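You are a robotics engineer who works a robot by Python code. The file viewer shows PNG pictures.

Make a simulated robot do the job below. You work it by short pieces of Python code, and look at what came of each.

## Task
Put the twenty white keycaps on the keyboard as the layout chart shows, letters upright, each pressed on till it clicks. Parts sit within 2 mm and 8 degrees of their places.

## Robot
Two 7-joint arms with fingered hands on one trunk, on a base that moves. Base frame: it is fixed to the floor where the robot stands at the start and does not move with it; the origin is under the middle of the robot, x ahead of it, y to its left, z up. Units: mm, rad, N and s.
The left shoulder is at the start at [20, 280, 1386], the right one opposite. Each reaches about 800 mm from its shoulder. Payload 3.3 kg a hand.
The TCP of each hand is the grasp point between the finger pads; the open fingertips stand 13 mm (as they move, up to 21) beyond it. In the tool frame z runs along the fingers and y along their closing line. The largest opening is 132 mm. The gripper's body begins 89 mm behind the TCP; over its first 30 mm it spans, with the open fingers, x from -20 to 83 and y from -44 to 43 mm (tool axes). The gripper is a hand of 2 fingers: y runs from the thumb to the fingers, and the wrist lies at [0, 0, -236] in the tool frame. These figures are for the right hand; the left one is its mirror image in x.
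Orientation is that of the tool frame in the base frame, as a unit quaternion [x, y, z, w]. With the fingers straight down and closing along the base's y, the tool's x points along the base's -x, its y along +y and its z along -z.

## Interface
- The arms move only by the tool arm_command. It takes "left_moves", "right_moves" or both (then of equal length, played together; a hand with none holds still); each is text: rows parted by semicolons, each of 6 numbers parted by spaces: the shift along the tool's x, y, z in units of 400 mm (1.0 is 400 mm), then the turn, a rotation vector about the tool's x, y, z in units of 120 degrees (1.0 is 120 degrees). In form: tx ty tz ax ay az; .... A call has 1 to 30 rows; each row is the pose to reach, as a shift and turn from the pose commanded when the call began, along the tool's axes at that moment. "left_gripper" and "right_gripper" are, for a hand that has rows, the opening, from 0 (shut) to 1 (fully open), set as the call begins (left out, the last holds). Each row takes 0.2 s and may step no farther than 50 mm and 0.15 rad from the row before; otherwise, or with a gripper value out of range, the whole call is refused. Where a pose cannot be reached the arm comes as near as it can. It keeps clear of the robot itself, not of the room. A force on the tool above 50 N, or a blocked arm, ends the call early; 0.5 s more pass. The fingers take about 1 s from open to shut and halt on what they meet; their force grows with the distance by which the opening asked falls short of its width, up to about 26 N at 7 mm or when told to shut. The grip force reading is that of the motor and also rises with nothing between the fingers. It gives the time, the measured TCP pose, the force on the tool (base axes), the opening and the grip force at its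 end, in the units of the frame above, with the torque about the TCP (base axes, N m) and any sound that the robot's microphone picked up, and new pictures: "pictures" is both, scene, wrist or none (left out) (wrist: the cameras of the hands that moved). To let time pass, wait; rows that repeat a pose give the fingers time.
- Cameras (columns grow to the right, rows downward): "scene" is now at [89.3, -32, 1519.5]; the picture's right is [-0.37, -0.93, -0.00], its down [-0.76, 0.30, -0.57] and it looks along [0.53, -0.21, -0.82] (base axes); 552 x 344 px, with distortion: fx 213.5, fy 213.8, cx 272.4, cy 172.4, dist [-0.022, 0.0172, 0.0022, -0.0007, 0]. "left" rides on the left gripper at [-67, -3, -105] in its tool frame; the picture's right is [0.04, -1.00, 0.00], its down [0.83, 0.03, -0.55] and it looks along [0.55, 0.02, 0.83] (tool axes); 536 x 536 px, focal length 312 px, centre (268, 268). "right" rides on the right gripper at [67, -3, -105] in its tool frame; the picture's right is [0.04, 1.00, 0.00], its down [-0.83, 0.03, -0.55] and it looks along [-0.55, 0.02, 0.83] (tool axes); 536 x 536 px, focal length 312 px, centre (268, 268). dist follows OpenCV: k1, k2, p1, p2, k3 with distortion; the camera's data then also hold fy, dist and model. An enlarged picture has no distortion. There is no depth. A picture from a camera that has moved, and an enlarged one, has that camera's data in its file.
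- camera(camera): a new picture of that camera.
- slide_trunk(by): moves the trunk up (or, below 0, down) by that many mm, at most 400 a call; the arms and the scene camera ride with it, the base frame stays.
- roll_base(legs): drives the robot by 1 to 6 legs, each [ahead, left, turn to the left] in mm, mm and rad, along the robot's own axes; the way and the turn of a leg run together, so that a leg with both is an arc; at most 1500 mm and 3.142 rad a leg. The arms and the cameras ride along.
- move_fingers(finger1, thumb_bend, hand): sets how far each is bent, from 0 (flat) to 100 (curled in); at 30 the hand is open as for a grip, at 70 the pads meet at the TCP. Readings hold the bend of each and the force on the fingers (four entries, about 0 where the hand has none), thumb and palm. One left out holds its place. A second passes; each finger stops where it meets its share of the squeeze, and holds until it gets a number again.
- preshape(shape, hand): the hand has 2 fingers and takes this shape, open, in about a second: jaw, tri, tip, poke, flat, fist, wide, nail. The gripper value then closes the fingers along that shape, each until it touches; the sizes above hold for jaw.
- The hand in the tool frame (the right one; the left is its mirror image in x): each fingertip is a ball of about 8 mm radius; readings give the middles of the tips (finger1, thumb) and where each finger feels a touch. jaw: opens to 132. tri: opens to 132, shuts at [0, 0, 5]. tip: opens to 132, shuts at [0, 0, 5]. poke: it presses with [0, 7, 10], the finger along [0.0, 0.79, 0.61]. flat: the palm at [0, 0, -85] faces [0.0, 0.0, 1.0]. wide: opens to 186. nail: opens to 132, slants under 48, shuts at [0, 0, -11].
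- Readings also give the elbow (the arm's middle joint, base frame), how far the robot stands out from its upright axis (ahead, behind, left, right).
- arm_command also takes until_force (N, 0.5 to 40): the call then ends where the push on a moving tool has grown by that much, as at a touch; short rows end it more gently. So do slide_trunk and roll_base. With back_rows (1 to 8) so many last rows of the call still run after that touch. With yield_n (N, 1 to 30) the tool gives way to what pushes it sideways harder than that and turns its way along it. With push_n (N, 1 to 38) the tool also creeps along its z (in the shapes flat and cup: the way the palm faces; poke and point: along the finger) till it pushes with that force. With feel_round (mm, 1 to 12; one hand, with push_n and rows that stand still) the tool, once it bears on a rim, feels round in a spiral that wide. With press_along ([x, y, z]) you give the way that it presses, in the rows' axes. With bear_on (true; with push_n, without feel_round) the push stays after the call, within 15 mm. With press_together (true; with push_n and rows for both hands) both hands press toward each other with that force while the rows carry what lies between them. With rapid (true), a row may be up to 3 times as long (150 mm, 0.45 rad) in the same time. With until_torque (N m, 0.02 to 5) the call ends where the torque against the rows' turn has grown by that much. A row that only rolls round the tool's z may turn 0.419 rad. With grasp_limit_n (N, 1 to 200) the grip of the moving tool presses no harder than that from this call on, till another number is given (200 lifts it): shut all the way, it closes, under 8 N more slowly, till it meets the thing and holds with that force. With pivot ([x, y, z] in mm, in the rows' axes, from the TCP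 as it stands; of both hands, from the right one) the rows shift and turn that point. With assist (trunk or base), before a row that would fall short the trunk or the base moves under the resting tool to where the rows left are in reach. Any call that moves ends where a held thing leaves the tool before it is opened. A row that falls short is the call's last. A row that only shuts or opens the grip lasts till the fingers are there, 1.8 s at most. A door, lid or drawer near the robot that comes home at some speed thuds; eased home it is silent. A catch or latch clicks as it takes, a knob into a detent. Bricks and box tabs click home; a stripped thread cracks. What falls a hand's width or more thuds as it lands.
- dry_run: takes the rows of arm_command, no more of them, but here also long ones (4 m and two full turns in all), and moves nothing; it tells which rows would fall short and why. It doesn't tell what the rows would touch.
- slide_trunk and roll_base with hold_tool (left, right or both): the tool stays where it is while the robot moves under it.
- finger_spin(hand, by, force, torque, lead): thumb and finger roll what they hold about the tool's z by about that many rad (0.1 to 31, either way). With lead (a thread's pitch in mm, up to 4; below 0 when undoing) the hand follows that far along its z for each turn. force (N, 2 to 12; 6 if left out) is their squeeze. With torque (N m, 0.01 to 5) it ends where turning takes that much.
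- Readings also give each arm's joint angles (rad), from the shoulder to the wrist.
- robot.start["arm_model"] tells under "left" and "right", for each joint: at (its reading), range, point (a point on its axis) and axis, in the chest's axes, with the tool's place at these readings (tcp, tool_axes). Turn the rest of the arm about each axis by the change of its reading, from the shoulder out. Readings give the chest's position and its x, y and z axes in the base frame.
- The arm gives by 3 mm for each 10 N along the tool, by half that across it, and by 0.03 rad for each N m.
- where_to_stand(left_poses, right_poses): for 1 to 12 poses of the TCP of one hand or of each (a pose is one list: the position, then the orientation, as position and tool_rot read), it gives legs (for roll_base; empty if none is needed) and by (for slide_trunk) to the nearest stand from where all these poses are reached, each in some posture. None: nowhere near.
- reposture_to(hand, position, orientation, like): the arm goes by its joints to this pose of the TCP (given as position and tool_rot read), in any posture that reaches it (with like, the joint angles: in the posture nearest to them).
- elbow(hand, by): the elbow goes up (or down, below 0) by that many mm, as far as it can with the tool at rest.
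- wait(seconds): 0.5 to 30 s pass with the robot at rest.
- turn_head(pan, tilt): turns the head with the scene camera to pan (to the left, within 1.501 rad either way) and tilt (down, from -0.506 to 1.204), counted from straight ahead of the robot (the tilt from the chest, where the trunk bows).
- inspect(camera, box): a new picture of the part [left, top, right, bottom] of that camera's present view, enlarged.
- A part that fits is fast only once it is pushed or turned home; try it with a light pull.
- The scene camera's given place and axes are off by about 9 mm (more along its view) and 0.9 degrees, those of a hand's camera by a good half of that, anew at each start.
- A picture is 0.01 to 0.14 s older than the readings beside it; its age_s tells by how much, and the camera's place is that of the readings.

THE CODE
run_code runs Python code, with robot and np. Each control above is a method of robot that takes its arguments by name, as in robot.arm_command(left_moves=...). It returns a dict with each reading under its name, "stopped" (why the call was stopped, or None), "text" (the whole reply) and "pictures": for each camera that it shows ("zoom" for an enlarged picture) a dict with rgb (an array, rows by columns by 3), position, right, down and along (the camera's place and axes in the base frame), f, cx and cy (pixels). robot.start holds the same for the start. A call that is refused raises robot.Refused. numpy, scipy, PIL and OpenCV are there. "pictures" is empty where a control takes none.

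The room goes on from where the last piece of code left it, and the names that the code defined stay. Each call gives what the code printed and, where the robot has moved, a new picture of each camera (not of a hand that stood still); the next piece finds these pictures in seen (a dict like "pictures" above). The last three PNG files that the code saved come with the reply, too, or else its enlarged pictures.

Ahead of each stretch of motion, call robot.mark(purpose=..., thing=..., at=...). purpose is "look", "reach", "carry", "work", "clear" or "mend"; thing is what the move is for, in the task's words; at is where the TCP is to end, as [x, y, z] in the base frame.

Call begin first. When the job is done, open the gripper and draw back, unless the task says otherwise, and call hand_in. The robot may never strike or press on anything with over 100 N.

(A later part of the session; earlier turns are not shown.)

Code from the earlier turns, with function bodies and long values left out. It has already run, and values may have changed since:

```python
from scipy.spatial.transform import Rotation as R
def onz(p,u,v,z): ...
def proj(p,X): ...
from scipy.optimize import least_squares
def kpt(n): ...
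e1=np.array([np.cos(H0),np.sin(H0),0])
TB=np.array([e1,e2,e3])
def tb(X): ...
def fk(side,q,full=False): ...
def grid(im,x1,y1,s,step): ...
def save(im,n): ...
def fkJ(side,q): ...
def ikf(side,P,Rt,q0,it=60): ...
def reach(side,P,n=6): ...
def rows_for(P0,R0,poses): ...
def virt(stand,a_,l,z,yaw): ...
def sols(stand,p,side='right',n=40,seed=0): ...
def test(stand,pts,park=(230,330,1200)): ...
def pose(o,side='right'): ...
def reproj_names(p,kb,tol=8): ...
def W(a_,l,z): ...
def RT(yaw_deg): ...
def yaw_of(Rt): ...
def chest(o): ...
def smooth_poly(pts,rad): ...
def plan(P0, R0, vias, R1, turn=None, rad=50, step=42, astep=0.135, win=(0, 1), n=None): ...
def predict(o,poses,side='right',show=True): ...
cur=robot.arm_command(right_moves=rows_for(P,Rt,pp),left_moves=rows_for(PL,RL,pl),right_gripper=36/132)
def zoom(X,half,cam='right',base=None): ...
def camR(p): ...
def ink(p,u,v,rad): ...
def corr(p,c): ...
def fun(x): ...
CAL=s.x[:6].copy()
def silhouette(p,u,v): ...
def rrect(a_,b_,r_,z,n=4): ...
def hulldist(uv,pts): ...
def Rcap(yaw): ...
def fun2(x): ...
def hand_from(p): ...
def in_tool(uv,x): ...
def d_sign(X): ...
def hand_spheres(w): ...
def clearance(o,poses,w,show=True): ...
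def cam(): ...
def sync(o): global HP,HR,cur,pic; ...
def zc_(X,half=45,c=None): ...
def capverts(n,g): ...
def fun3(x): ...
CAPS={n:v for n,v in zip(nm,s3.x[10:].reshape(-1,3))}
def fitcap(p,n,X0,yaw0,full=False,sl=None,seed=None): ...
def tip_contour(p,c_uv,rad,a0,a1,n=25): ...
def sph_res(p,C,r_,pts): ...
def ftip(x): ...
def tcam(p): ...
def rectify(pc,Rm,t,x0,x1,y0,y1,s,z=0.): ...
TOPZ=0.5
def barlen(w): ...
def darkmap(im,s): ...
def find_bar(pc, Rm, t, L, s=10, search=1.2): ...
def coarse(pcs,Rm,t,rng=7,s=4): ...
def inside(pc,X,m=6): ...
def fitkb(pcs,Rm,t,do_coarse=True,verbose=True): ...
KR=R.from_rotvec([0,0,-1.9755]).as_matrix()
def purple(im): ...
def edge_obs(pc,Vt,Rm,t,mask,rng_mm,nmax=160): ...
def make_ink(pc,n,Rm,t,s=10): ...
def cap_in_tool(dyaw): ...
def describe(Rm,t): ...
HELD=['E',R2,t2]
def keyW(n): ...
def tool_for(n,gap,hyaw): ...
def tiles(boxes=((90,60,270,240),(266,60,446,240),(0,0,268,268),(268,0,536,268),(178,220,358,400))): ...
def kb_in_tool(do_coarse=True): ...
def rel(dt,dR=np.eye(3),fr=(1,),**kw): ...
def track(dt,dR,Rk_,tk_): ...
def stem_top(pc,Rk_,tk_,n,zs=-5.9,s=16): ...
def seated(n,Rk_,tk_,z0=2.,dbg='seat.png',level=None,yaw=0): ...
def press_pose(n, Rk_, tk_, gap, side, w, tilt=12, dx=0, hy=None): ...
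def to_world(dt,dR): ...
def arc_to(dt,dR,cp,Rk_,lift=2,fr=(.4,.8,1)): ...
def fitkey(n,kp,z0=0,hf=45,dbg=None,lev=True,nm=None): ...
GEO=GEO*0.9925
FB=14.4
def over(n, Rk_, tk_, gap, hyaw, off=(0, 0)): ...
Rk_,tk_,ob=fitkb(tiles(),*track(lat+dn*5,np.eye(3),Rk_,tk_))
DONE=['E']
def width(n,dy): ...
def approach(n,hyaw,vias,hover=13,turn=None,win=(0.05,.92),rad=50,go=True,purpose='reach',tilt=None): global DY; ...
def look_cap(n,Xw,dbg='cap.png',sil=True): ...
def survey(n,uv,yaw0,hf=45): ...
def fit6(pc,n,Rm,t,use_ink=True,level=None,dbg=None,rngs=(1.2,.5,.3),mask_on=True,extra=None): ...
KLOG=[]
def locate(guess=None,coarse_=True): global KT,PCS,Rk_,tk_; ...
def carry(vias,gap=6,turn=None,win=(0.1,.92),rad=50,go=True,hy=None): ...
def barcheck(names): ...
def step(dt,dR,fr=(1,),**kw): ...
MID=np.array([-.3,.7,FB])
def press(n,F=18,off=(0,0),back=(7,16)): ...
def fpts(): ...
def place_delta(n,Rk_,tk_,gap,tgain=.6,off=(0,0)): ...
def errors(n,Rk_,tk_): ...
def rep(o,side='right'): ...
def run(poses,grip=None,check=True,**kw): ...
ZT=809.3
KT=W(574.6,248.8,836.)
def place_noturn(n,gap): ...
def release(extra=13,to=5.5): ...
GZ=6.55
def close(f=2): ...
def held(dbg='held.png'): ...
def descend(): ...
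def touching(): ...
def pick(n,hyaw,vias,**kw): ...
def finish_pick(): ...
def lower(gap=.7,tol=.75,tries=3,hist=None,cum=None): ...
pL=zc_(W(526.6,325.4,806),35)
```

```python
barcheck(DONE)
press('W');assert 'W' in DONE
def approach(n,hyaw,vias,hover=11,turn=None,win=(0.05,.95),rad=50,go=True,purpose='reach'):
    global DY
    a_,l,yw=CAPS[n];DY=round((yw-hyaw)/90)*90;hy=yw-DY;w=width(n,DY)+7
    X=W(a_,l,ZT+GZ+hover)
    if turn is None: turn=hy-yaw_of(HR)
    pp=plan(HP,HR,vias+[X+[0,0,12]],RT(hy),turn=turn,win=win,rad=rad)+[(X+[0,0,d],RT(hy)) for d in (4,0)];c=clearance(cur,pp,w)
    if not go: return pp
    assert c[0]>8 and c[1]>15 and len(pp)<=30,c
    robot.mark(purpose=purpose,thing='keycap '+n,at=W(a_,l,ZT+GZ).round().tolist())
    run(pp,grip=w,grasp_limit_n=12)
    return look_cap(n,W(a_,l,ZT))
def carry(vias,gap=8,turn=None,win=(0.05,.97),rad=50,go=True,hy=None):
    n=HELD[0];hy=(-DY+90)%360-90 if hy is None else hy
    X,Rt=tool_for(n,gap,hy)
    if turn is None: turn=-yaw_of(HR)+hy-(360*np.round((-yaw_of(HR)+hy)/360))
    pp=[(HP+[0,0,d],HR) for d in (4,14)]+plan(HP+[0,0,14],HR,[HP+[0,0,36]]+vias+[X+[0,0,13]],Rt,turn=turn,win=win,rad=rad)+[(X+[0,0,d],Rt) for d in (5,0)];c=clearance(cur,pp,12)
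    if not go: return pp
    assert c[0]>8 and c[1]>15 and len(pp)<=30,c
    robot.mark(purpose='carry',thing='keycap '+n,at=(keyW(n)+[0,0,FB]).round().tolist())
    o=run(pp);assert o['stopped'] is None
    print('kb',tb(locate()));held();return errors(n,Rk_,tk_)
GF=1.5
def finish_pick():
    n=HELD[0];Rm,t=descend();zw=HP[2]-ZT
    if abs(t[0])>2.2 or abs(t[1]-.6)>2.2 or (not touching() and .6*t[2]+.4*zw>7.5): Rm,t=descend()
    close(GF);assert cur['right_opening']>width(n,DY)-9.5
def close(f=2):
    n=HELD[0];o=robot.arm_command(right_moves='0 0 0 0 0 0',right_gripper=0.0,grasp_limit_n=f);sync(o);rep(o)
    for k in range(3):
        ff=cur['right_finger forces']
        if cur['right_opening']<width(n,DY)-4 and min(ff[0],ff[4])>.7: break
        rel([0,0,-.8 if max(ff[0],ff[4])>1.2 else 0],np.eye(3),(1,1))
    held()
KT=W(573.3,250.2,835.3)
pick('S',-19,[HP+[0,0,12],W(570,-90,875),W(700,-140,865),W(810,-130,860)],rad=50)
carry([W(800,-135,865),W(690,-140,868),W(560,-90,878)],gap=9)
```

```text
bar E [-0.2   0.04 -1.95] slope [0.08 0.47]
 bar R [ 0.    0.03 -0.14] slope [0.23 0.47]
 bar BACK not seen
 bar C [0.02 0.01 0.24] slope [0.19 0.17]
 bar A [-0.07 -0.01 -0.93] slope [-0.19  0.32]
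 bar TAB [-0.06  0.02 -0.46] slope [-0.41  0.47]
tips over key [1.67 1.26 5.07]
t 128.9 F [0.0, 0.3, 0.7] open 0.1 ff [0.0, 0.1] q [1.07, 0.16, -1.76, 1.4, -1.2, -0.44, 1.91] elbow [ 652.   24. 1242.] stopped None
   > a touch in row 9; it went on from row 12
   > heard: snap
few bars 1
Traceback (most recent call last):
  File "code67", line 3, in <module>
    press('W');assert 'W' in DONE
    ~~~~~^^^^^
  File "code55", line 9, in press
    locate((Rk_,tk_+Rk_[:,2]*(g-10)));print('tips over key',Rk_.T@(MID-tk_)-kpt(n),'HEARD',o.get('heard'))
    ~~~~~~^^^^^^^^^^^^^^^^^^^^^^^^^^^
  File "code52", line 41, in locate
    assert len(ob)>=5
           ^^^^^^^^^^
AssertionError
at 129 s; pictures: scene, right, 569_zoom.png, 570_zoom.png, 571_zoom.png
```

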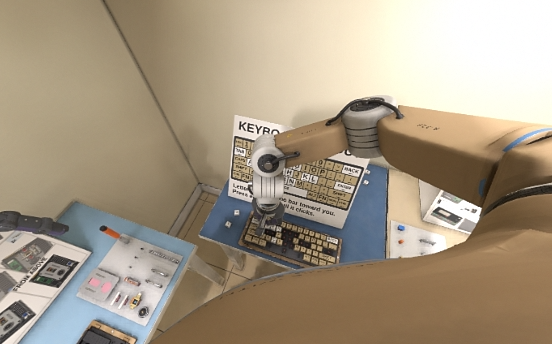

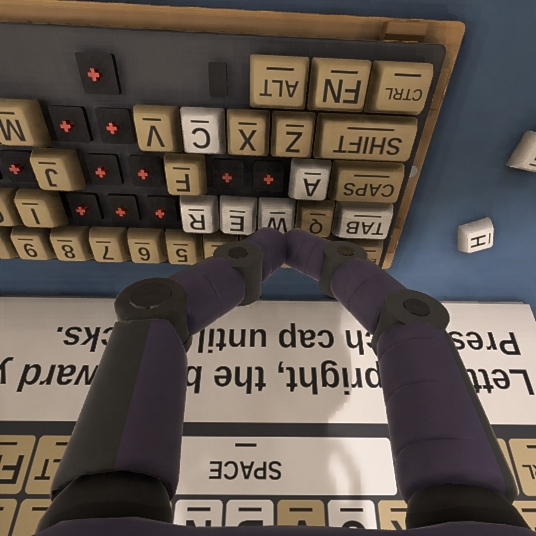

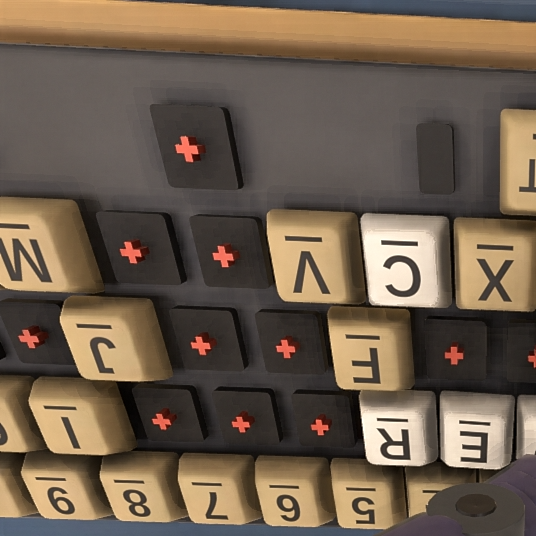

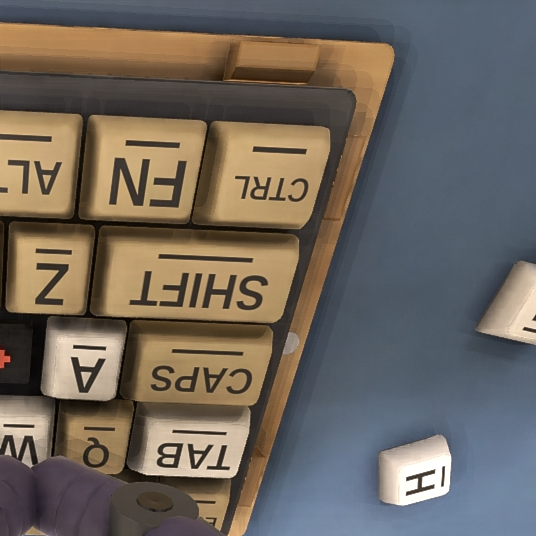

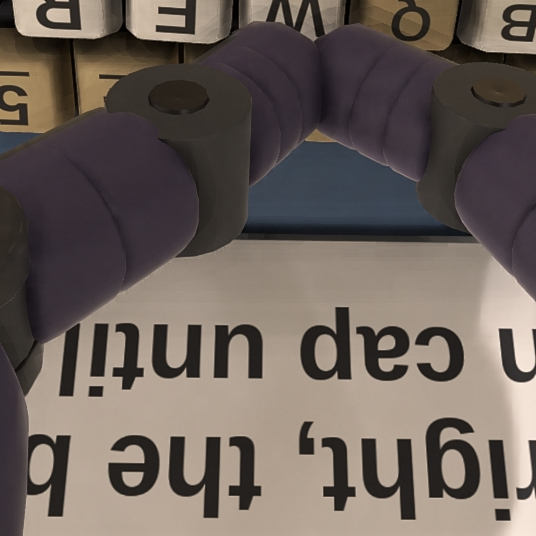

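```python
DONE.append('W')
def locate(guess=None,coarse_=True):
    global Rk_,tk_,PCS
    PCS=tiles();g=guess or (HR.T@KR,HR.T@(KT-HP));best=None
    for dz,co in ((0,coarse_),(0,True),(3,True),(-3,True),(6,True),(-6,True)):
        Rm,t,ob=fitkb(PCS,g[0],g[1]+g[0][:,2]*dz,co)
        if best is None or len(ob)>len(best[2]): best=(Rm,t,ob)
        if len(ob)>=8: break
    Rk_,tk_,ob=best;assert len(ob)>=5
    c=np.array([130,-38,0.]);kw=HP+HR@(tk_+Rk_@c)-KR@c;KLOG.append((cur['time'],yaw_of(HR),tb(kw)));return kw
def press(n,F=18,off=(0,0),back=(7,16)):
    ym=np.mean([t[1] for t in cur['right_fingertips']]);M_=MID+[0,.7*ym,0]
    now_=Rk_.T@(M_-tk_)-kpt(n);print('tips over key',now_,'mid',round(ym,1));g=now_[2]
    robot.mark(purpose='work',thing='keycap '+n,at=(HP-[0,0,g]).round().tolist())
    lat=Rk_@np.array([off[0]-now_[0],off[1]-now_[1],0]);dn=-Rk_[:,2]
    ds=([0] if cur['right_opening']>27 else [])+[max(0,g-5),g-2,g+.5,g+2.5,g+4.5,g+6.5,g+8.5,g+10,g+11.5,g+13,g+14.5];ds+=[ds[-1]-b for b in back]
    o=run([to_world(lat+dn*d,np.eye(3)) for d in ds],check=False,grip=0,grasp_limit_n=12,until_force=F,back_rows=len(back))
    if o.get('heard') and 'snap' in str(o.get('heard')) and n not in DONE: DONE.append(n)
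    return o
def approach(n,hyaw,vias,hover=11,turn=None,win=(0.05,.95),rad=50,go=True,purpose='reach'):
    global DY
    a_,l,yw=CAPS[n];DY=round((yw-hyaw)/90)*90;hy=yw-DY;w=width(n,DY)+7
    X=W(a_,l,ZT+GZ+hover)
    if turn is None: turn=hy-yaw_of(HR)
    pp=plan(HP,HR,vias+[X+[0,0,12]],RT(hy),turn=turn,win=win,rad=rad)+[(X+[0,0,d],RT(hy)) for d in (4,0)];c=clearance(cur,pp,w)
    if not go: return pp
    assert c[0]>8 and c[1]>15 and len(pp)<=30,c
    robot.mark(purpose=purpose,thing='keycap '+n,at=W(a_,l,ZT+GZ).round().tolist())
    run(pp,grip=w,grasp_limit_n=12)
    return look_cap(n,W(a_,l,ZT))
def carry(vias,gap=8,turn=None,win=(0.05,.97),rad=50,go=True,hy=None):
    n=HELD[0];hy=(-DY+90)%360-90 if hy is None else hy
    X,Rt=tool_for(n,gap,hy)
    if turn is None: turn=-yaw_of(HR)+hy-(360*np.round((-yaw_of(HR)+hy)/360))
    pp=[(HP+[0,0,d],HR) for d in (4,14)]+plan(HP+[0,0,14],HR,[HP+[0,0,36]]+vias+[X+[0,0,13]],Rt,turn=turn,win=win,rad=rad)+[(X+[0,0,d],Rt) for d in (5,0)];c=clearance(cur,pp,12)
    if not go: return pp
    assert c[0]>8 and c[1]>15 and len(pp)<=30,c
    robot.mark(purpose='carry',thing='keycap '+n,at=(keyW(n)+[0,0,FB]).round().tolist())
    o=run(pp);assert o['stopped'] is None
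    print('kb',tb(locate()));held();return errors(n,Rk_,tk_)
GF=1.5
def finish_pick():
    n=HELD[0];Rm,t=descend();zw=HP[2]-ZT
    if abs(t[0])>2.2 or abs(t[1]-.6)>2.2 or (not touching() and .6*t[2]+.4*zw>7.5): Rm,t=descend()
    close(GF);assert cur['right_opening']>width(n,DY)-9.5
def close(f=2):
    n=HELD[0];o=robot.arm_command(right_moves='0 0 0 0 0 0',right_gripper=0.0,grasp_limit_n=f);sync(o);rep(o)
    for k in range(3):
        ff=cur['right_finger forces']
        if cur['right_opening']<width(n,DY)-4 and min(ff[0],ff[4])>.7: break
        rel([0,0,-.8 if max(ff[0],ff[4])>1.2 else 0],np.eye(3),(1,1))
    held()
KT=W(573.3,250.2,835.3)
pick('S',-19,[HP+[0,0,12],W(570,-90,875),W(700,-140,865),W(810,-130,860)],rad=50)
carry([W(800,-135,865),W(690,-140,868),W(560,-90,878)],gap=9)
```

```text
pred q [ 0.99  0.83 -1.83  0.74 -0.8   0.2   1.08] maxerr 0.1 elbow [ 701. -158. 1262.] q7 range 1.08 2.05
rows 17 hand-chart (np.float64(22.3), 9, [0.0, 49.0, -49.0]) arm-chart (np.float64(38.8), 12, 0)
t 133.4 F [0.8, -0.5, -0.8] open 24.5 ff [0.0, 0.1] q [1.0, 0.86, -1.82, 0.82, -0.82, 0.15, 1.1] elbow [ 706. -167. 1264.] stopped None
   at [ 852.49 -111.96  829.69] yaw -18.9 aim [ 851.71 -111.43  826.85]
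S ('top', [3.25, 0.19, 19.17], 'dyaw', np.float64(0.27), 'tilt deg', [-0.05, 0.45]) (160, 0.015, 0.97) world [ 849.42 -110.86  810.52]
t 134.2 F [0.1, -0.4, 2.4] open 25.1 ff [0.1, 2.0] q [0.97, 0.84, -1.81, 0.77, -0.78, 0.17, 1.09] elbow [ 700. -167. 1257.] stopped None
S ('top', [-0.31, 1.39, 6.32], 'dyaw', np.float64(-0.11), 'tilt deg', [-0.2, -0.12]) (160, 0.003, 0.99) world [ 848.53 -109.99  809.53]
t 134.9 F [-2.0, -2.4, 5.5] open 11.0 ff [0.4, 4.9] q [0.97, 0.84, -1.82, 0.78, -0.78, 0.17, 1.09] elbow [ 700. -167. 1257.] stopped None
t 135.7 F [-0.7, 0.5, 0.5] open 9.3 ff [2.2, 1.7] q [0.97, 0.84, -1.81, 0.79, -0.78, 0.16, 1.09] elbow [ 701. -166. 1255.] stopped None
held ('top', [-0.2, -0.56, 6.93], 'dyaw', np.float64(-0.02), 'tilt deg', [-0.11, -2.09]) (100, 0.004, 1.0)
pred q [ 1.04  0.13 -1.74  1.39 -1.23 -0.48  1.93] maxerr 0.2 elbow [ 636.   28. 1230.] q7 range 1.08 2.12
rows 20 hand-chart (np.float64(28.5), 6, [0.0, 48.0, -49.0]) arm-chart (np.float64(40.7), 0, 1)
t 140.6 F [-0.3, -0.8, -0.7] open 10.1 ff [1.1, 1.3] q [1.07, 0.12, -1.83, 1.41, -1.18, -0.45, 1.98] elbow [ 639.   32. 1240.] stopped None
   at [534.91 189.56 856.38] yaw -0.4 aim [534.94 189.17 858.7 ]
bars 12 rms mm 0.012
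kb [573.45 250.4  835.08]
held ('top', [-0.17, -0.33, 8.07], 'dyaw', np.float64(-0.06), 'tilt deg', [0.36, -7.99]) (105, 0.014, 0.99)
cap base off stem [ 0.41 -0.2   5.17] yaw -0.45 tilt [-7.96  0.28] finger gaps [6.89 6.88]
at 141 s; pictures: scene, right, cap.png, held.png
```

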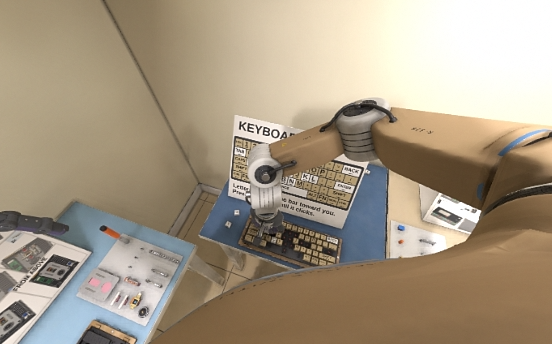

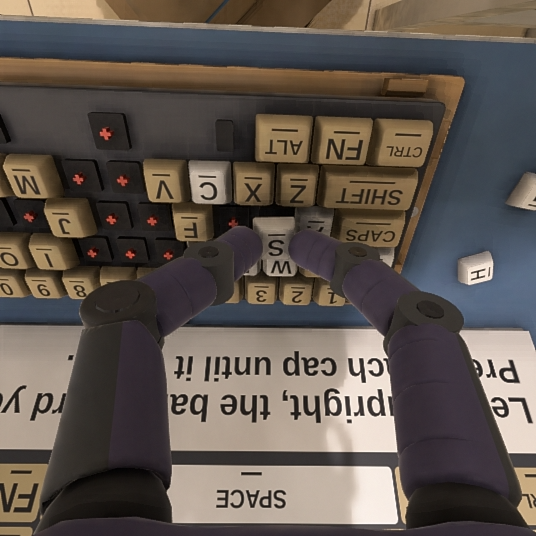

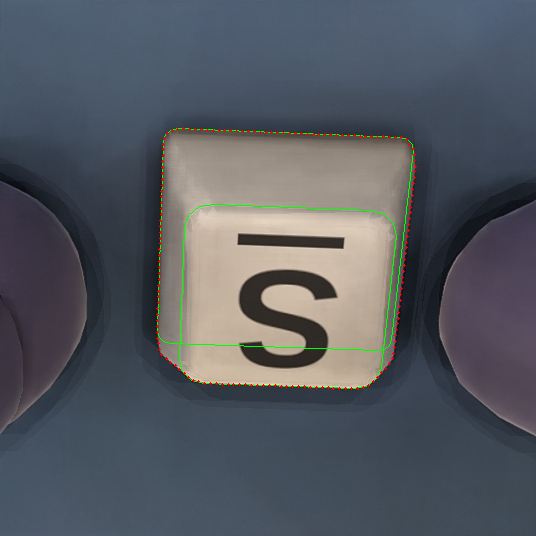

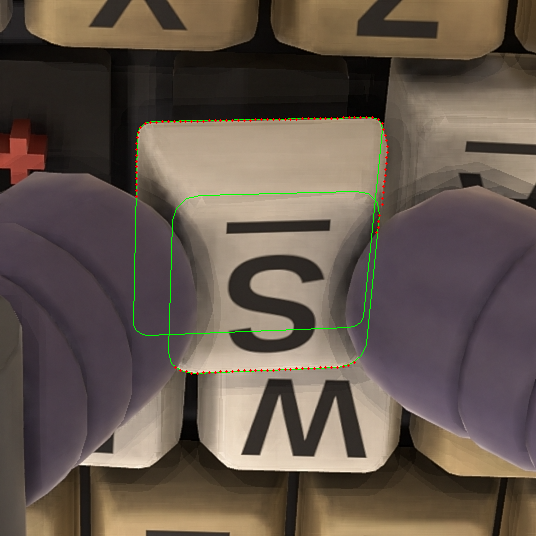

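```python
def lower(gap=.7,tol=.75,tries=3,tg=None):
    n=HELD[0];c,yaw,tl,fg=errors(n,Rk_,tk_)
    dt,dR=place_delta(n,Rk_,tk_,gap,tgain=tg if tg is not None else 0 if np.abs(tl).max()<3 else .6)
    step(dt,dR,(.7,1) if np.linalg.norm(dt)>4 else (1,));held();c,yaw,tl,fg=errors(n,Rk_,tk_)
    cum=np.zeros(3);hist=[np.r_[c[:2],fg.min()-gap]]
    for k in range(tries+1):
        if np.abs(c[:2]).max()<=tol and abs(yaw)<1.5 and fg.min()<gap+1.6: return True
        if k==tries: break
        d=-np.mean(hist,0)-cum
        if len(hist)==1: d*=.85
        cum=cum+d
        step(Rk_@d,np.eye(3) if abs(yaw)<1 else R.from_rotvec(-Rk_[:,2]*np.radians(yaw)).as_matrix());held();c,yaw,tl,fg=errors(n,Rk_,tk_)
        hist.append(np.r_[c[:2],fg.min()-gap]-cum)
    return False
def release(extra=13,to=5.5):
    n=HELD[0];ym=np.mean([t[1] for t in cur['right_fingertips']])
    zt_=-Rk_[:,2];xt=np.array([1.,0,0]);xt=xt-zt_*(xt@zt_);xt/=np.linalg.norm(xt);dR=np.array([xt,np.cross(zt_,xt),zt_]).T
    if np.degrees(np.linalg.norm(R.from_matrix(dR).as_rotvec()))<1.5:
        dR=np.eye(3);up=Rk_[:,2]*(to-((fpts()-tk_)@Rk_)[:,2].min())
    else: up=tk_+Rk_@(kpt(n)+[0,0,to])-dR@(MID+[0,.7*ym,0])
    g=track(up,dR,Rk_,tk_)
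    rel(up,dR,(0,.5,1),grip=cur['right_opening']+extra,grasp_limit_n=12);locate(g,False);return seated(n,Rk_,tk_)
assert lower(gap=-2.6,tg=.8)
release()
```

```text
cap base off stem [ 0.41 -0.2   5.17] yaw -0.45 tilt [-7.96  0.28] finger gaps [6.89 6.88]
t 141.6 F [0.1, 0.0, 0.2] open 8.9 ff [0.0, 0.0] q [1.04, 0.22, -1.85, 1.52, -1.03, -0.55, 1.92] elbow [ 653.    3. 1230.] stopped None
bars 11 rms mm 0.010
   asked [ 1.39  0.14 -7.78] got [ 1.32  0.73 -8.45]
   (with print ('top', [-0.14, -1.73, 7.4], 'dyaw', np.float64(-1.67), 'tilt deg', [-0.81, -4.46]) (71, 0.061, 0.69) )
held ('top', [0.41, -2.3, 6.09], 'dyaw', np.float64(0.63), 'tilt deg', [0.0, 0.09]) (72, 0.035, 0.83)
cap base off stem [ 1.05  0.   -1.55] yaw 0.75 tilt [ 6.13 -0.12] finger gaps [ 0.15 -3.11]
t 142.6 F [-0.4, 0.6, 1.4] open 0.2 ff [1.2, 2.7] q [1.04, 0.21, -1.84, 1.52, -1.03, -0.55, 1.92] elbow [ 650.    7. 1230.] stopped None
bars 10 rms mm 0.009
   asked [-0.89 -0.    0.44] got [-1.28  0.38  0.45]
   (with print ('top', [-1.69, -3.04, 11.67], 'dyaw', np.float64(-3.42), 'tilt deg', [0.82, -2.5]) (62, 0.061, 0.77) )
held ('top', [-1.82, -3.28, 12.08], 'dyaw', np.float64(-1.87), 'tilt deg', [-0.01, 0.84]) (59, 0.05, 0.81)
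cap base off stem [ 0.01  2.63 -7.13] yaw -1.76 tilt [ 6.85 -0.14] finger gaps [ 0.13 -2.2 ]
t 143.2 F [0.4, -0.9, 3.4] open 0.2 ff [2.1, 4.3] q [1.04, 0.21, -1.85, 1.52, -1.03, -0.54, 1.89] elbow [ 652.    4. 1233.] stopped None
bars 11 rms mm 0.009
   asked [-0.08 -1.32 -0.16] got [-0.04 -0.69 -0.34]
   (with print ('top', [-1.85, -2.03, 11.9], 'dyaw', np.float64(0.33), 'tilt deg', [2.7, -6.4]) (60, 0.032, 0.8) )
held ('top', [-1.74, -2.42, 12.0], 'dyaw', np.float64(2.98), 'tilt deg', [0.05, -0.75]) (59, 0.06, 0.71)
cap base off stem [-0.68  1.91 -7.32] yaw 5.02 tilt [ 5.19 -0.01] finger gaps [-0.23 -2.53]
t 143.7 F [1.6, -1.4, 3.8] open 0.1 ff [2.1, 4.6] q [1.02, 0.21, -1.83, 1.52, -1.05, -0.57, 1.97] elbow [ 649.    4. 1227.] stopped None
bars 10 rms mm 0.010
   asked [ 0.23 -0.64 -0.02] got [ 0.24 -0.28  0.01]
   (with print ('top', [-1.91, -3.07, 12.29], 'dyaw', np.float64(-2.19), 'tilt deg', [9.04, 0.11]) (60, 0.077, 0.62) )
held ('top', [-1.33, -2.86, 12.18], 'dyaw', np.float64(-0.18), 'tilt deg', [0.05, 0.28]) (61, 0.023, 0.74)
cap base off stem [-0.14  1.2  -7.53] yaw -3.06 tilt [ 6.47 -0.6 ] finger gaps [-0.16 -2.56]
Traceback (most recent call last):
  File "code69", line 24, in <module>
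    assert lower(gap=-2.6,tg=.8)
           ~~~~~^^^^^^^^^^^^^^^^
AssertionError
at 144 s; pictures: scene, right, held.png
```

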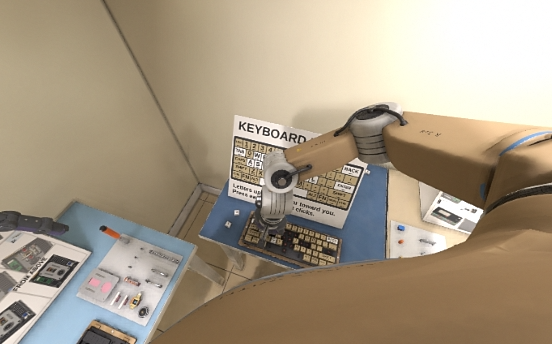

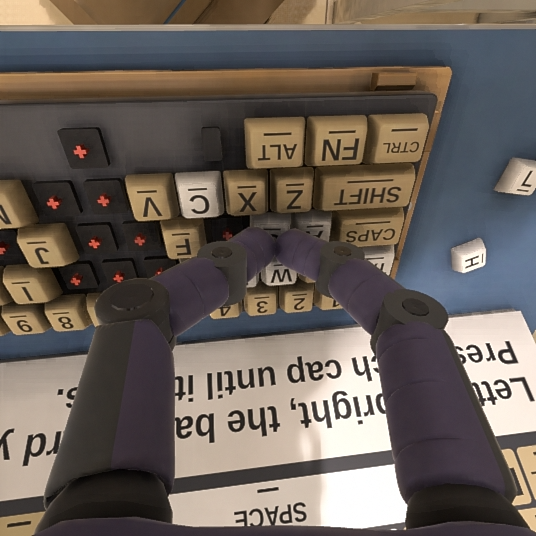

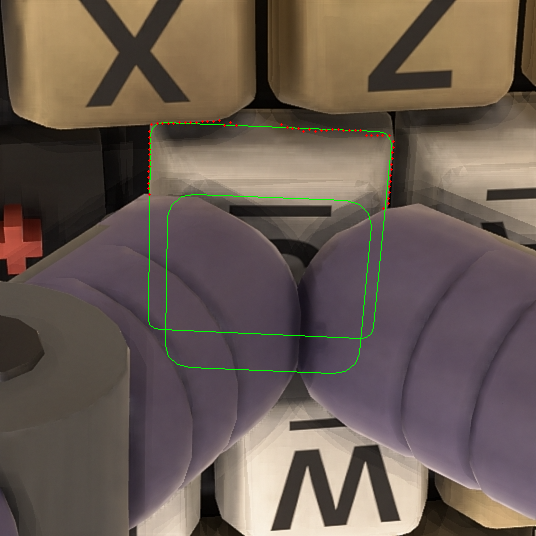

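```python
robot.mark(purpose='mend',thing='keycap S',at=(keyW('S')+[0,0,20]).round().tolist())
dt,dR=over('S',Rk_,tk_,6,0);g=track(dt,dR,Rk_,tk_)
run([to_world(Rk_[:,2]*6,np.eye(3)),to_world(dt,dR)],check=False)
locate(g,False);c,R2,t2=seated('S',Rk_,tk_,z0=1)
barcheck(DONE+['S'])
```

```text
t 144.8 F [0.4, -0.6, -0.3] open 0.3 ff [0.1, 0.0] q [1.03, 0.19, -1.82, 1.51, -1.09, -0.55, 1.98] elbow [ 644.   10. 1230.] stopped stopped in row 2 (right hand): the held thing left the tool; the commanded pose is now the measured one
few bars 3
few bars 2
few bars 2
few bars 1
few bars 2
few bars 0
Traceback (most recent call last):
  File "code70", line 5, in <module>
    locate(g,False);c,R2,t2=seated('S',Rk_,tk_,z0=1)
    ~~~~~~^^^^^^^^^
  File "code68", line 10, in locate
    Rk_,tk_,ob=best;assert len(ob)>=5
                           ^^^^^^^^^^
AssertionError
at 145 s; pictures: scene, right, 632_zoom.png, 633_zoom.png, 634_zoom.png
```

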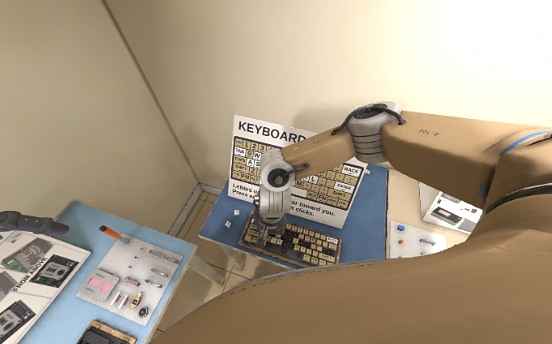

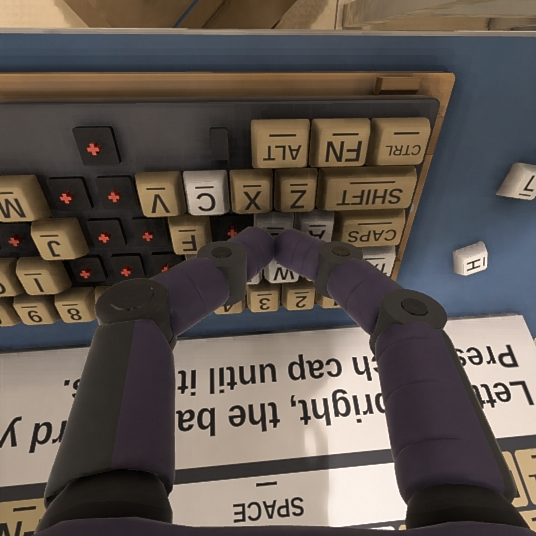

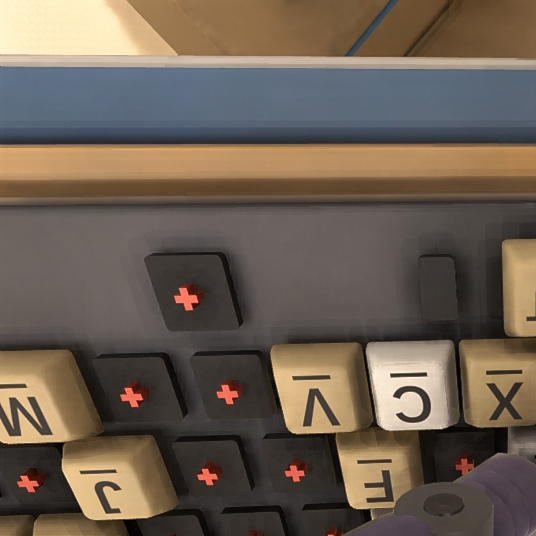

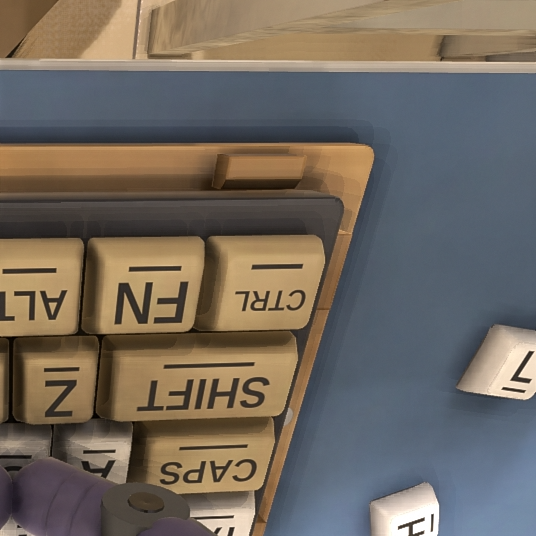

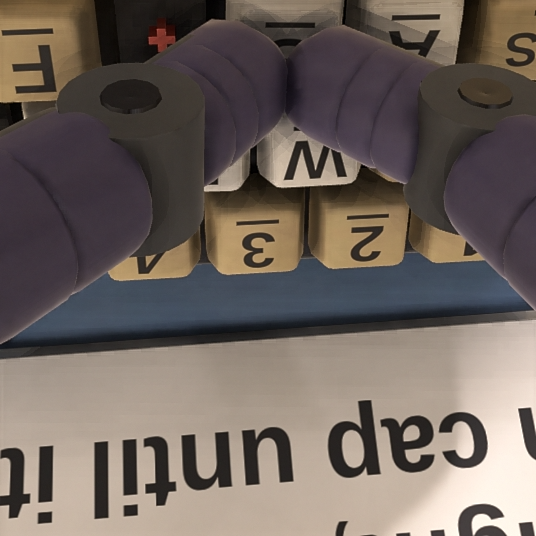

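```python
locate();print(Rk_.T@(MID-tk_)-kpt('S'))
dt,dR=over('S',Rk_,tk_,6,0)
run([to_world(dt*.6+Rk_[:,2]*1.5,R.from_rotvec(R.from_matrix(dR).as_rotvec()*.6).as_matrix()),to_world(dt,dR)],check=False,grip=21,grasp_limit_n=12)
locate();c,R2,t2=seated('S',Rk_,tk_,z0=1)
barcheck(DONE+['S'])
```

```text
bars 10 rms mm 0.010
[-1.09 -0.96  2.24]
t 145.6 F [0.0, -0.4, 0.1] open 20.6 ff [0.0, 0.0] q [1.06, 0.12, -1.81, 1.42, -1.18, -0.46, 1.97] elbow [ 637.   27. 1236.] stopped None
bars 12 rms mm 0.012
S top off place [ 0.18 -0.22  1.2 ] yaw -2.86 tilt [0.05 0.41] (146, 0.011, 0.95)
 bar E not seen
 bar R not seen
 bar BACK not seen
 bar C [0.02 0.   0.26] slope [0.17 0.34]
 bar A [-0.07 -0.   -0.96] slope [-0.2   0.49]
 bar TAB not seen
 bar W [ 0.03  0.02 -0.19] slope [-0.09  0.63]
 bar S not seen
at 146 s; pictures: scene, right, seat.png
```

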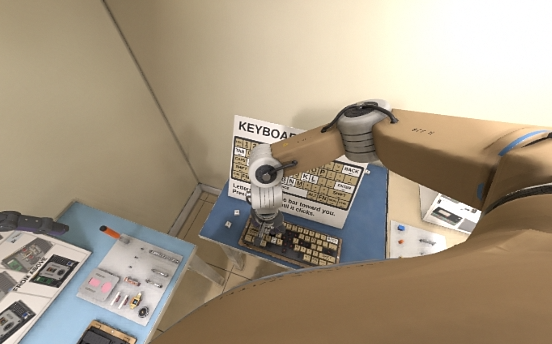

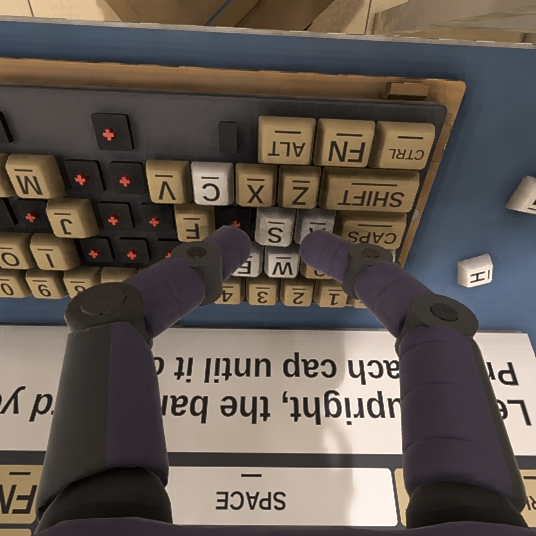

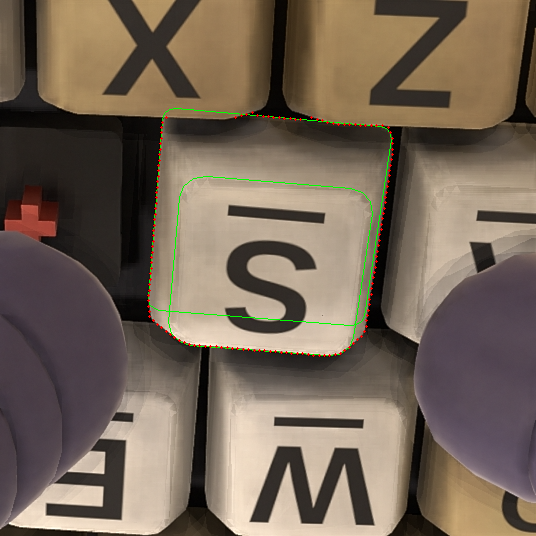

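```python
press('S');assert 'S' in DONE
DY=90;X=W(905,-114,ZT+GZ+11+70)
pp=plan(HP,HR,[HP+[0,0,14],W(570,-90,880),W(720,-145,895),X],RT(79),rad=60,win=(.05,.95));c=clearance(cur,pp,25);assert c[0]>8 and c[1]>15
robot.mark(purpose='reach',thing='keycap G',at=W(905,-114,ZT+GZ).round().tolist())
run(pp,grip=25,grasp_limit_n=12)
pB=pic;zB1=robot.inspect(camera='right',box=[130,200,400,470])['pictures']['zoom']
```

```text
tips over key [-0.48 -0.66  6.84] mid -0.5
t 148.5 F [0.6, -0.1, -0.3] open 0.2 ff [0.0, 0.0] q [1.06, 0.13, -1.79, 1.45, -1.21, -0.47, 1.99] elbow [ 641.   28. 1237.] stopped None
   > a touch in row 8; it went on from row 12
   > heard: snap
pred q [ 1.24  0.79 -2.1   0.6  -0.88  0.45 -0.63] maxerr 0.1 elbow [ 718. -136. 1299.] q7 range -0.63 2.04
rows 16 hand-chart (np.float64(40.6), 12, [0.0, 0.0, -180.0]) arm-chart (np.float64(59.1), 12, 0)
t 152.3 F [-36.3, 7.4, 0.3] open 18.9 ff [0.1, 35.9] q [1.27, 0.88, -2.05, 0.77, -0.89, 0.32, -0.6] elbow [ 722. -163. 1306.] stopped None
   at [ 898.72 -118.45  898.97] yaw 78.0 aim [ 905.   -114.    896.85]
at 153 s; pictures: scene, right, left, 655_zoom.png
```

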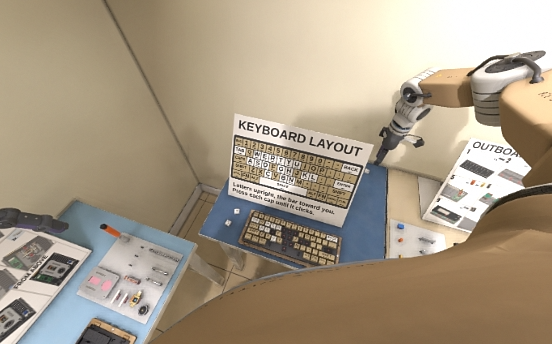

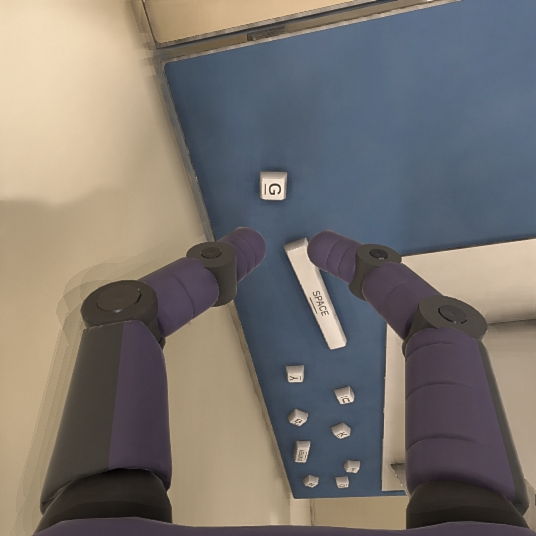

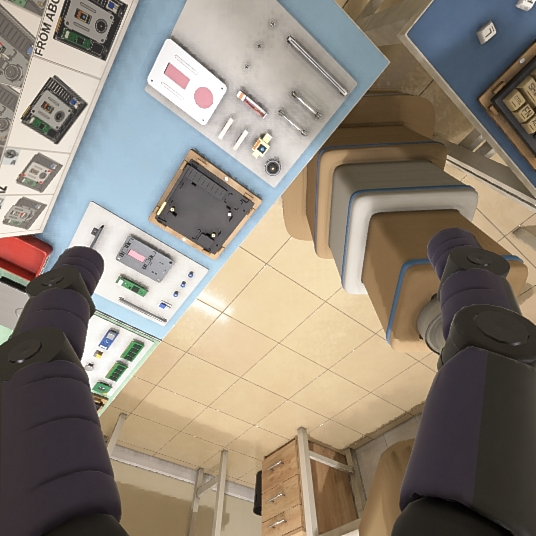

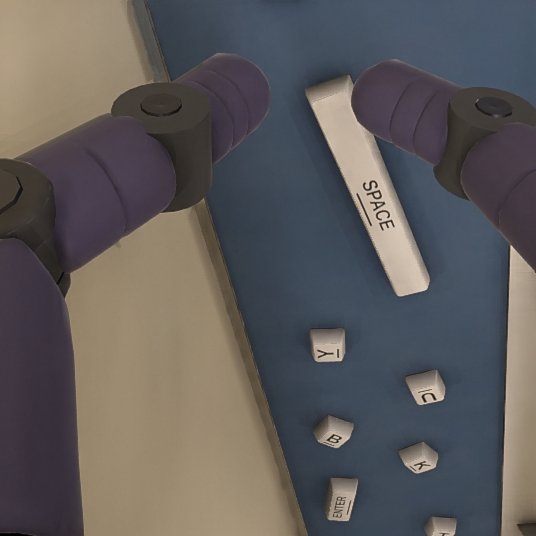

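```python
print(cur.get('right_touch'),cur['right_fingertips'],tb(HP),tb(pose(cur)[0]))
wall_touch=(cur.get('right_touch'),HP.copy(),HR.copy())
robot.mark(purpose='mend',thing='keycap G',at=(HP-e1*22).round().tolist())
run([(HP-e1*12,HR),(HP-e1*26,HR)],check=False);print(tb(HP),yaw_of(HR))
pB=pic;pcB=corr(pB,CAL)
ims=[robot.inspect(camera='right',box=b)['pictures']['zoom'] for b in ([220,340,340,460],[220,400,340,520],[190,200,350,360])]
for i,p in enumerate(ims): save(p['rgb'],'b%d.png'%i)
```

```text
[None, [-2.0, -53.8, -41.5]] [[-0.3, 21.3, 5.6], [0.1, -12.2, 3.1]] [ 898.72 -118.45  898.97] [ 898.31 -117.76  898.7 ]
t 154.3 F [-0.3, 0.8, -0.3] open 25.9 ff [0.0, 0.0] q [1.29, 0.97, -2.01, 0.98, -0.9, 0.21, -0.55] elbow [ 718. -184. 1319.] stopped None
[ 881.22 -116.83  898.43] 78.91398716226726
at 154 s; pictures: scene, right, left, b0.png, b1.png, b2.png
```

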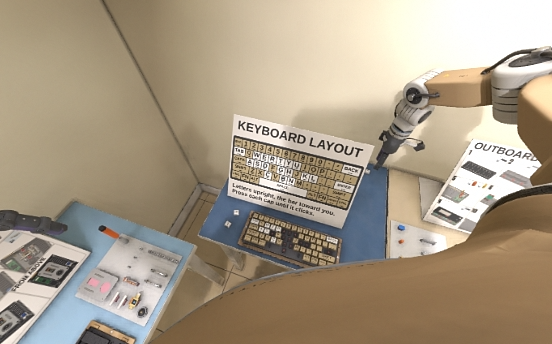

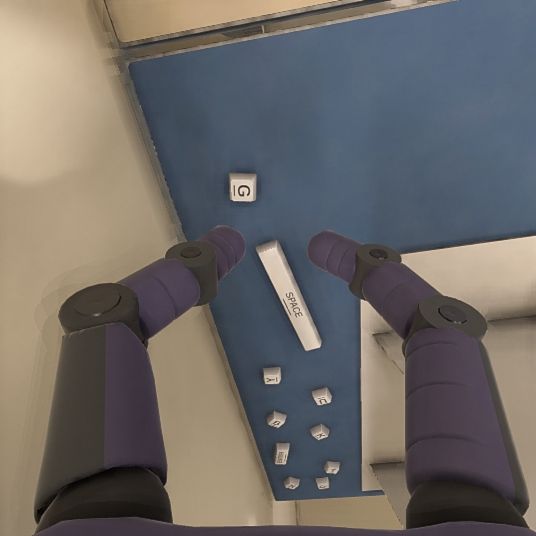

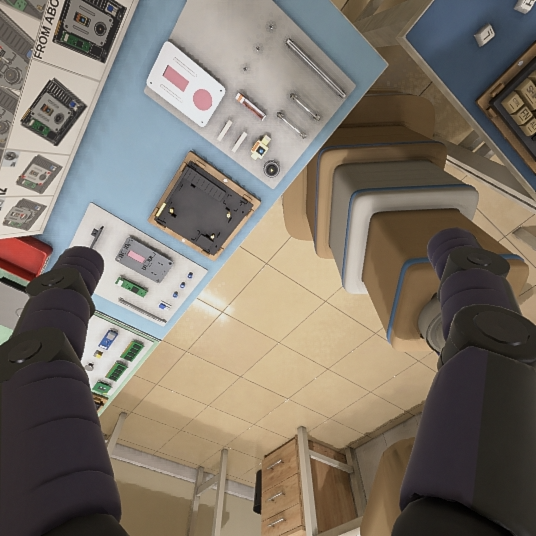

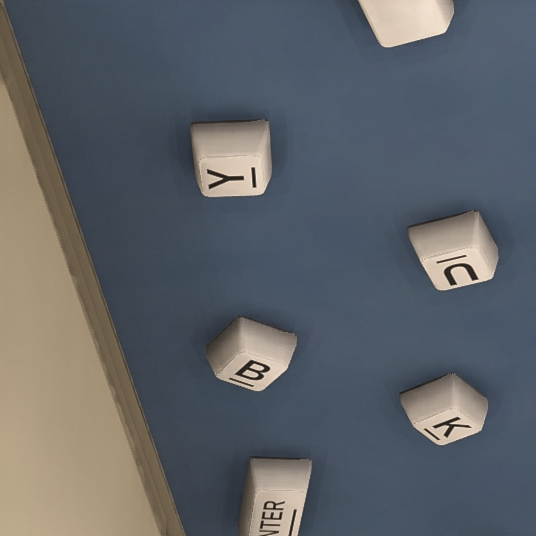

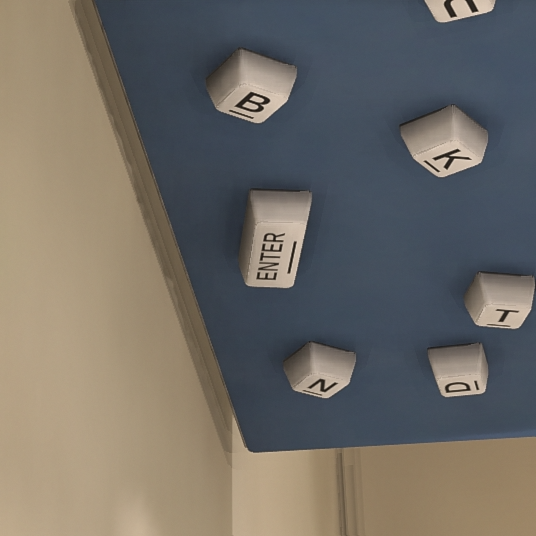

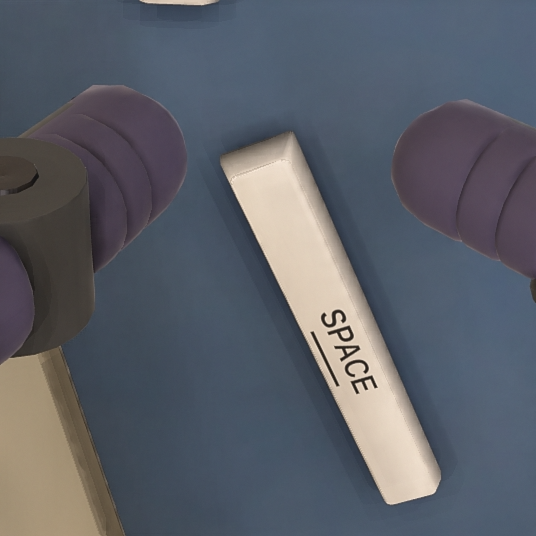

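```python
def survey(n,uv,yaw0,hf=22):
    u,v=uv;l=int(np.clip(u-hf,0,536-2*hf));t=int(np.clip(v-hf,0,536-2*hf))
    p=robot.inspect(camera='right',box=[l,t,l+2*hf,t+2*hf])['pictures']['zoom'];k=536/(2*hf);seed=((u-l)*k,(v-t)*k)
    pc=corr(p,CAL);X=onz(pc,*seed,ZT-3);sl=silhouette(p,*seed);Vt=capverts(n,GEO);best=None
    for y0_ in (yaw0-20,yaw0,yaw0+20):
        s=least_squares(lambda x:hulldist(proj(pc,Vt@Rcap(x[2]).T+W(x[0],x[1],ZT)),sl),[*tb(X)[:2],y0_],loss='soft_l1')
        if best is None or s.cost<best.cost: best=s
    s=best;CAPS[n]=s.x.copy();print('survey',n,s.x,'rms',round(float(np.sqrt((s.fun**2).mean())),2))
    return rectify(pc,Rcap(s.x[2]),W(s.x[0],s.x[1],ZT),-24,24,-12,12,6,TOPZ)[0]
ims=[survey(*a_) for a_ in [('Y',(272,376),-8),('U',(321,396),95),('B',(276,419),-125),('K',(319,432),-140),('ENTER',(282,453),-15),('T',(332,467),-100),('N',(292,483),-125),('D',(322,483),0),('G',(243,188),169,30),('SPACE',(290,297),190,65)]]
save(np.vstack([np.hstack(ims[:5]),np.hstack(ims[5:])]),'a.png')
for n,uv in [('table back R',(128,63)),('table back L',(274,499)),('plate corner',(360,258)),('plate corner L',(362,490))]: print(n,tb(onz(pcB,*uv,801.5)))
save(robot.inspect(camera='right',box=[330,220,536,536])['pictures']['zoom']['rgb'],'b.png')
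```

```text
survey Y [912.    83.75  -5.18] rms 0.54
survey U [863.68 126.67 104.36] rms 0.58
survey B [ 918.63  164.15 -129.87] rms 0.61
survey K [ 870.23  198.55 -151.14] rms 0.72
survey ENTER [922.88 244.96 -12.81] rms 1.38
survey T [ 858.83  292.76 -108.47] rms 1.1
survey N [ 919.24  333.78 -128.41] rms 1.13
survey D [873.97 340.04   4.32] rms 1.34
survey G [ 902.89 -113.69  169.19] rms 0.55
survey SPACE [880.86 -11.01 193.03] rms 0.78
table back R [ 951.6  -191.39  801.5 ]
table back L [954.19 397.06 801.5 ]
plate corner [824.43 -44.44 801.5 ]
plate corner L [815.95 382.25 801.5 ]
at 154 s; pictures: a.png, b.png
```

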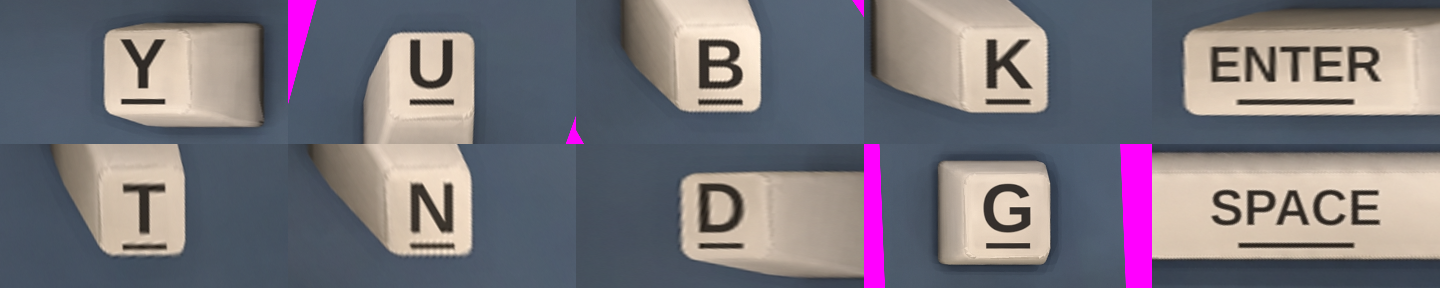

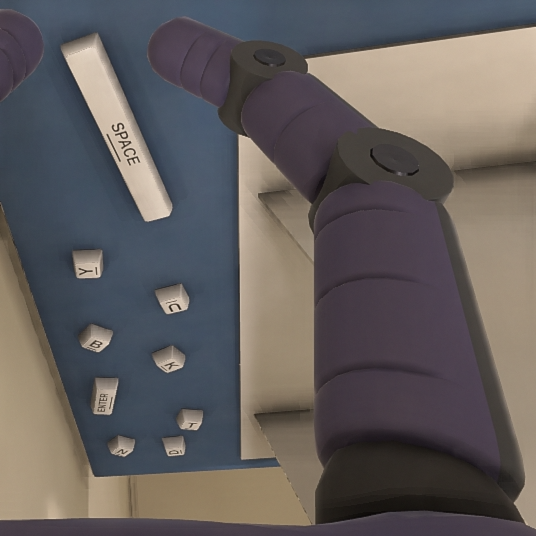

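```python
g1=robot.inspect(camera='right',box=[350,310,420,380])['pictures']['zoom'];g2=robot.inspect(camera='right',box=[350,440,420,510])['pictures']['zoom']
save(np.hstack([g1['rgb'],g2['rgb']]),'a.png')
sc_=robot.camera(camera='scene')['pictures']['scene']
zs1=robot.inspect(camera='scene',box=[340,55,500,185])['pictures']['zoom'];save(zs1['rgb'],'b.png')
zs2=robot.inspect(camera='scene',box=[365,90,445,175])['pictures']['zoom'];save(zs2['rgb'],'c.png')
for uv in [(372,335),(370,465)]: print(tb(onz(pcB,*uv,804)))
c_,A_=chest(cur);P_,R_,pts,axs=fk('right',cur['right_joint angles'],True);Wp=pts@A_.T+c_
for n,X in [('tcp',HP),('z-138',HP-HR[:,2]*138),('j7',Wp[6]),('j6',Wp[5]),('j5',Wp[4]),('elbow',Wp[3])]:
    print(n,tb(X).round(),proj(zs1,X).round(),proj(zs2,X).round(),'px/mm',(np.array([zs1['f'],zs2['f']])/((X-zs1['position'])@zs1['along'])).round(3))
print((axs@A_.T@TB.T).round(2))
```

```text
[813.13  39.91 804.  ]
[807.19 295.56 804.  ]
tcp [ 881. -117.  898.] [172. 303.] [175. 320.] px/mm [0.74 1.13]
z-138 [ 881. -116. 1036.] [221. 233.] [251. 213.] px/mm [0.87 1.32]
j7 [ 877. -117. 1082.] [243. 206.] [284. 173.] px/mm [0.92 1.41]
j6 [ 876. -117. 1137.] [271. 167.] [327. 113.] px/mm [1.   1.52]
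j5 [ 865. -107. 1206.] [303. 112.] [376.  29.] px/mm [1.12 1.71]
elbow [ 719. -185. 1319.] [595. 117.] [822.  36.] px/mm [1.77 2.7 ]
[[ 0.65 -0.76  0.  ]
 [-0.21 -0.18 -0.96]
 [ 0.95 -0.28 -0.16]
 [ 0.29  0.57  0.77]
 [ 0.72 -0.66  0.22]
 [ 0.68  0.73  0.  ]
 [ 0.01 -0.   -1.  ]]
at 154 s; pictures: a.png, b.png, c.png
```

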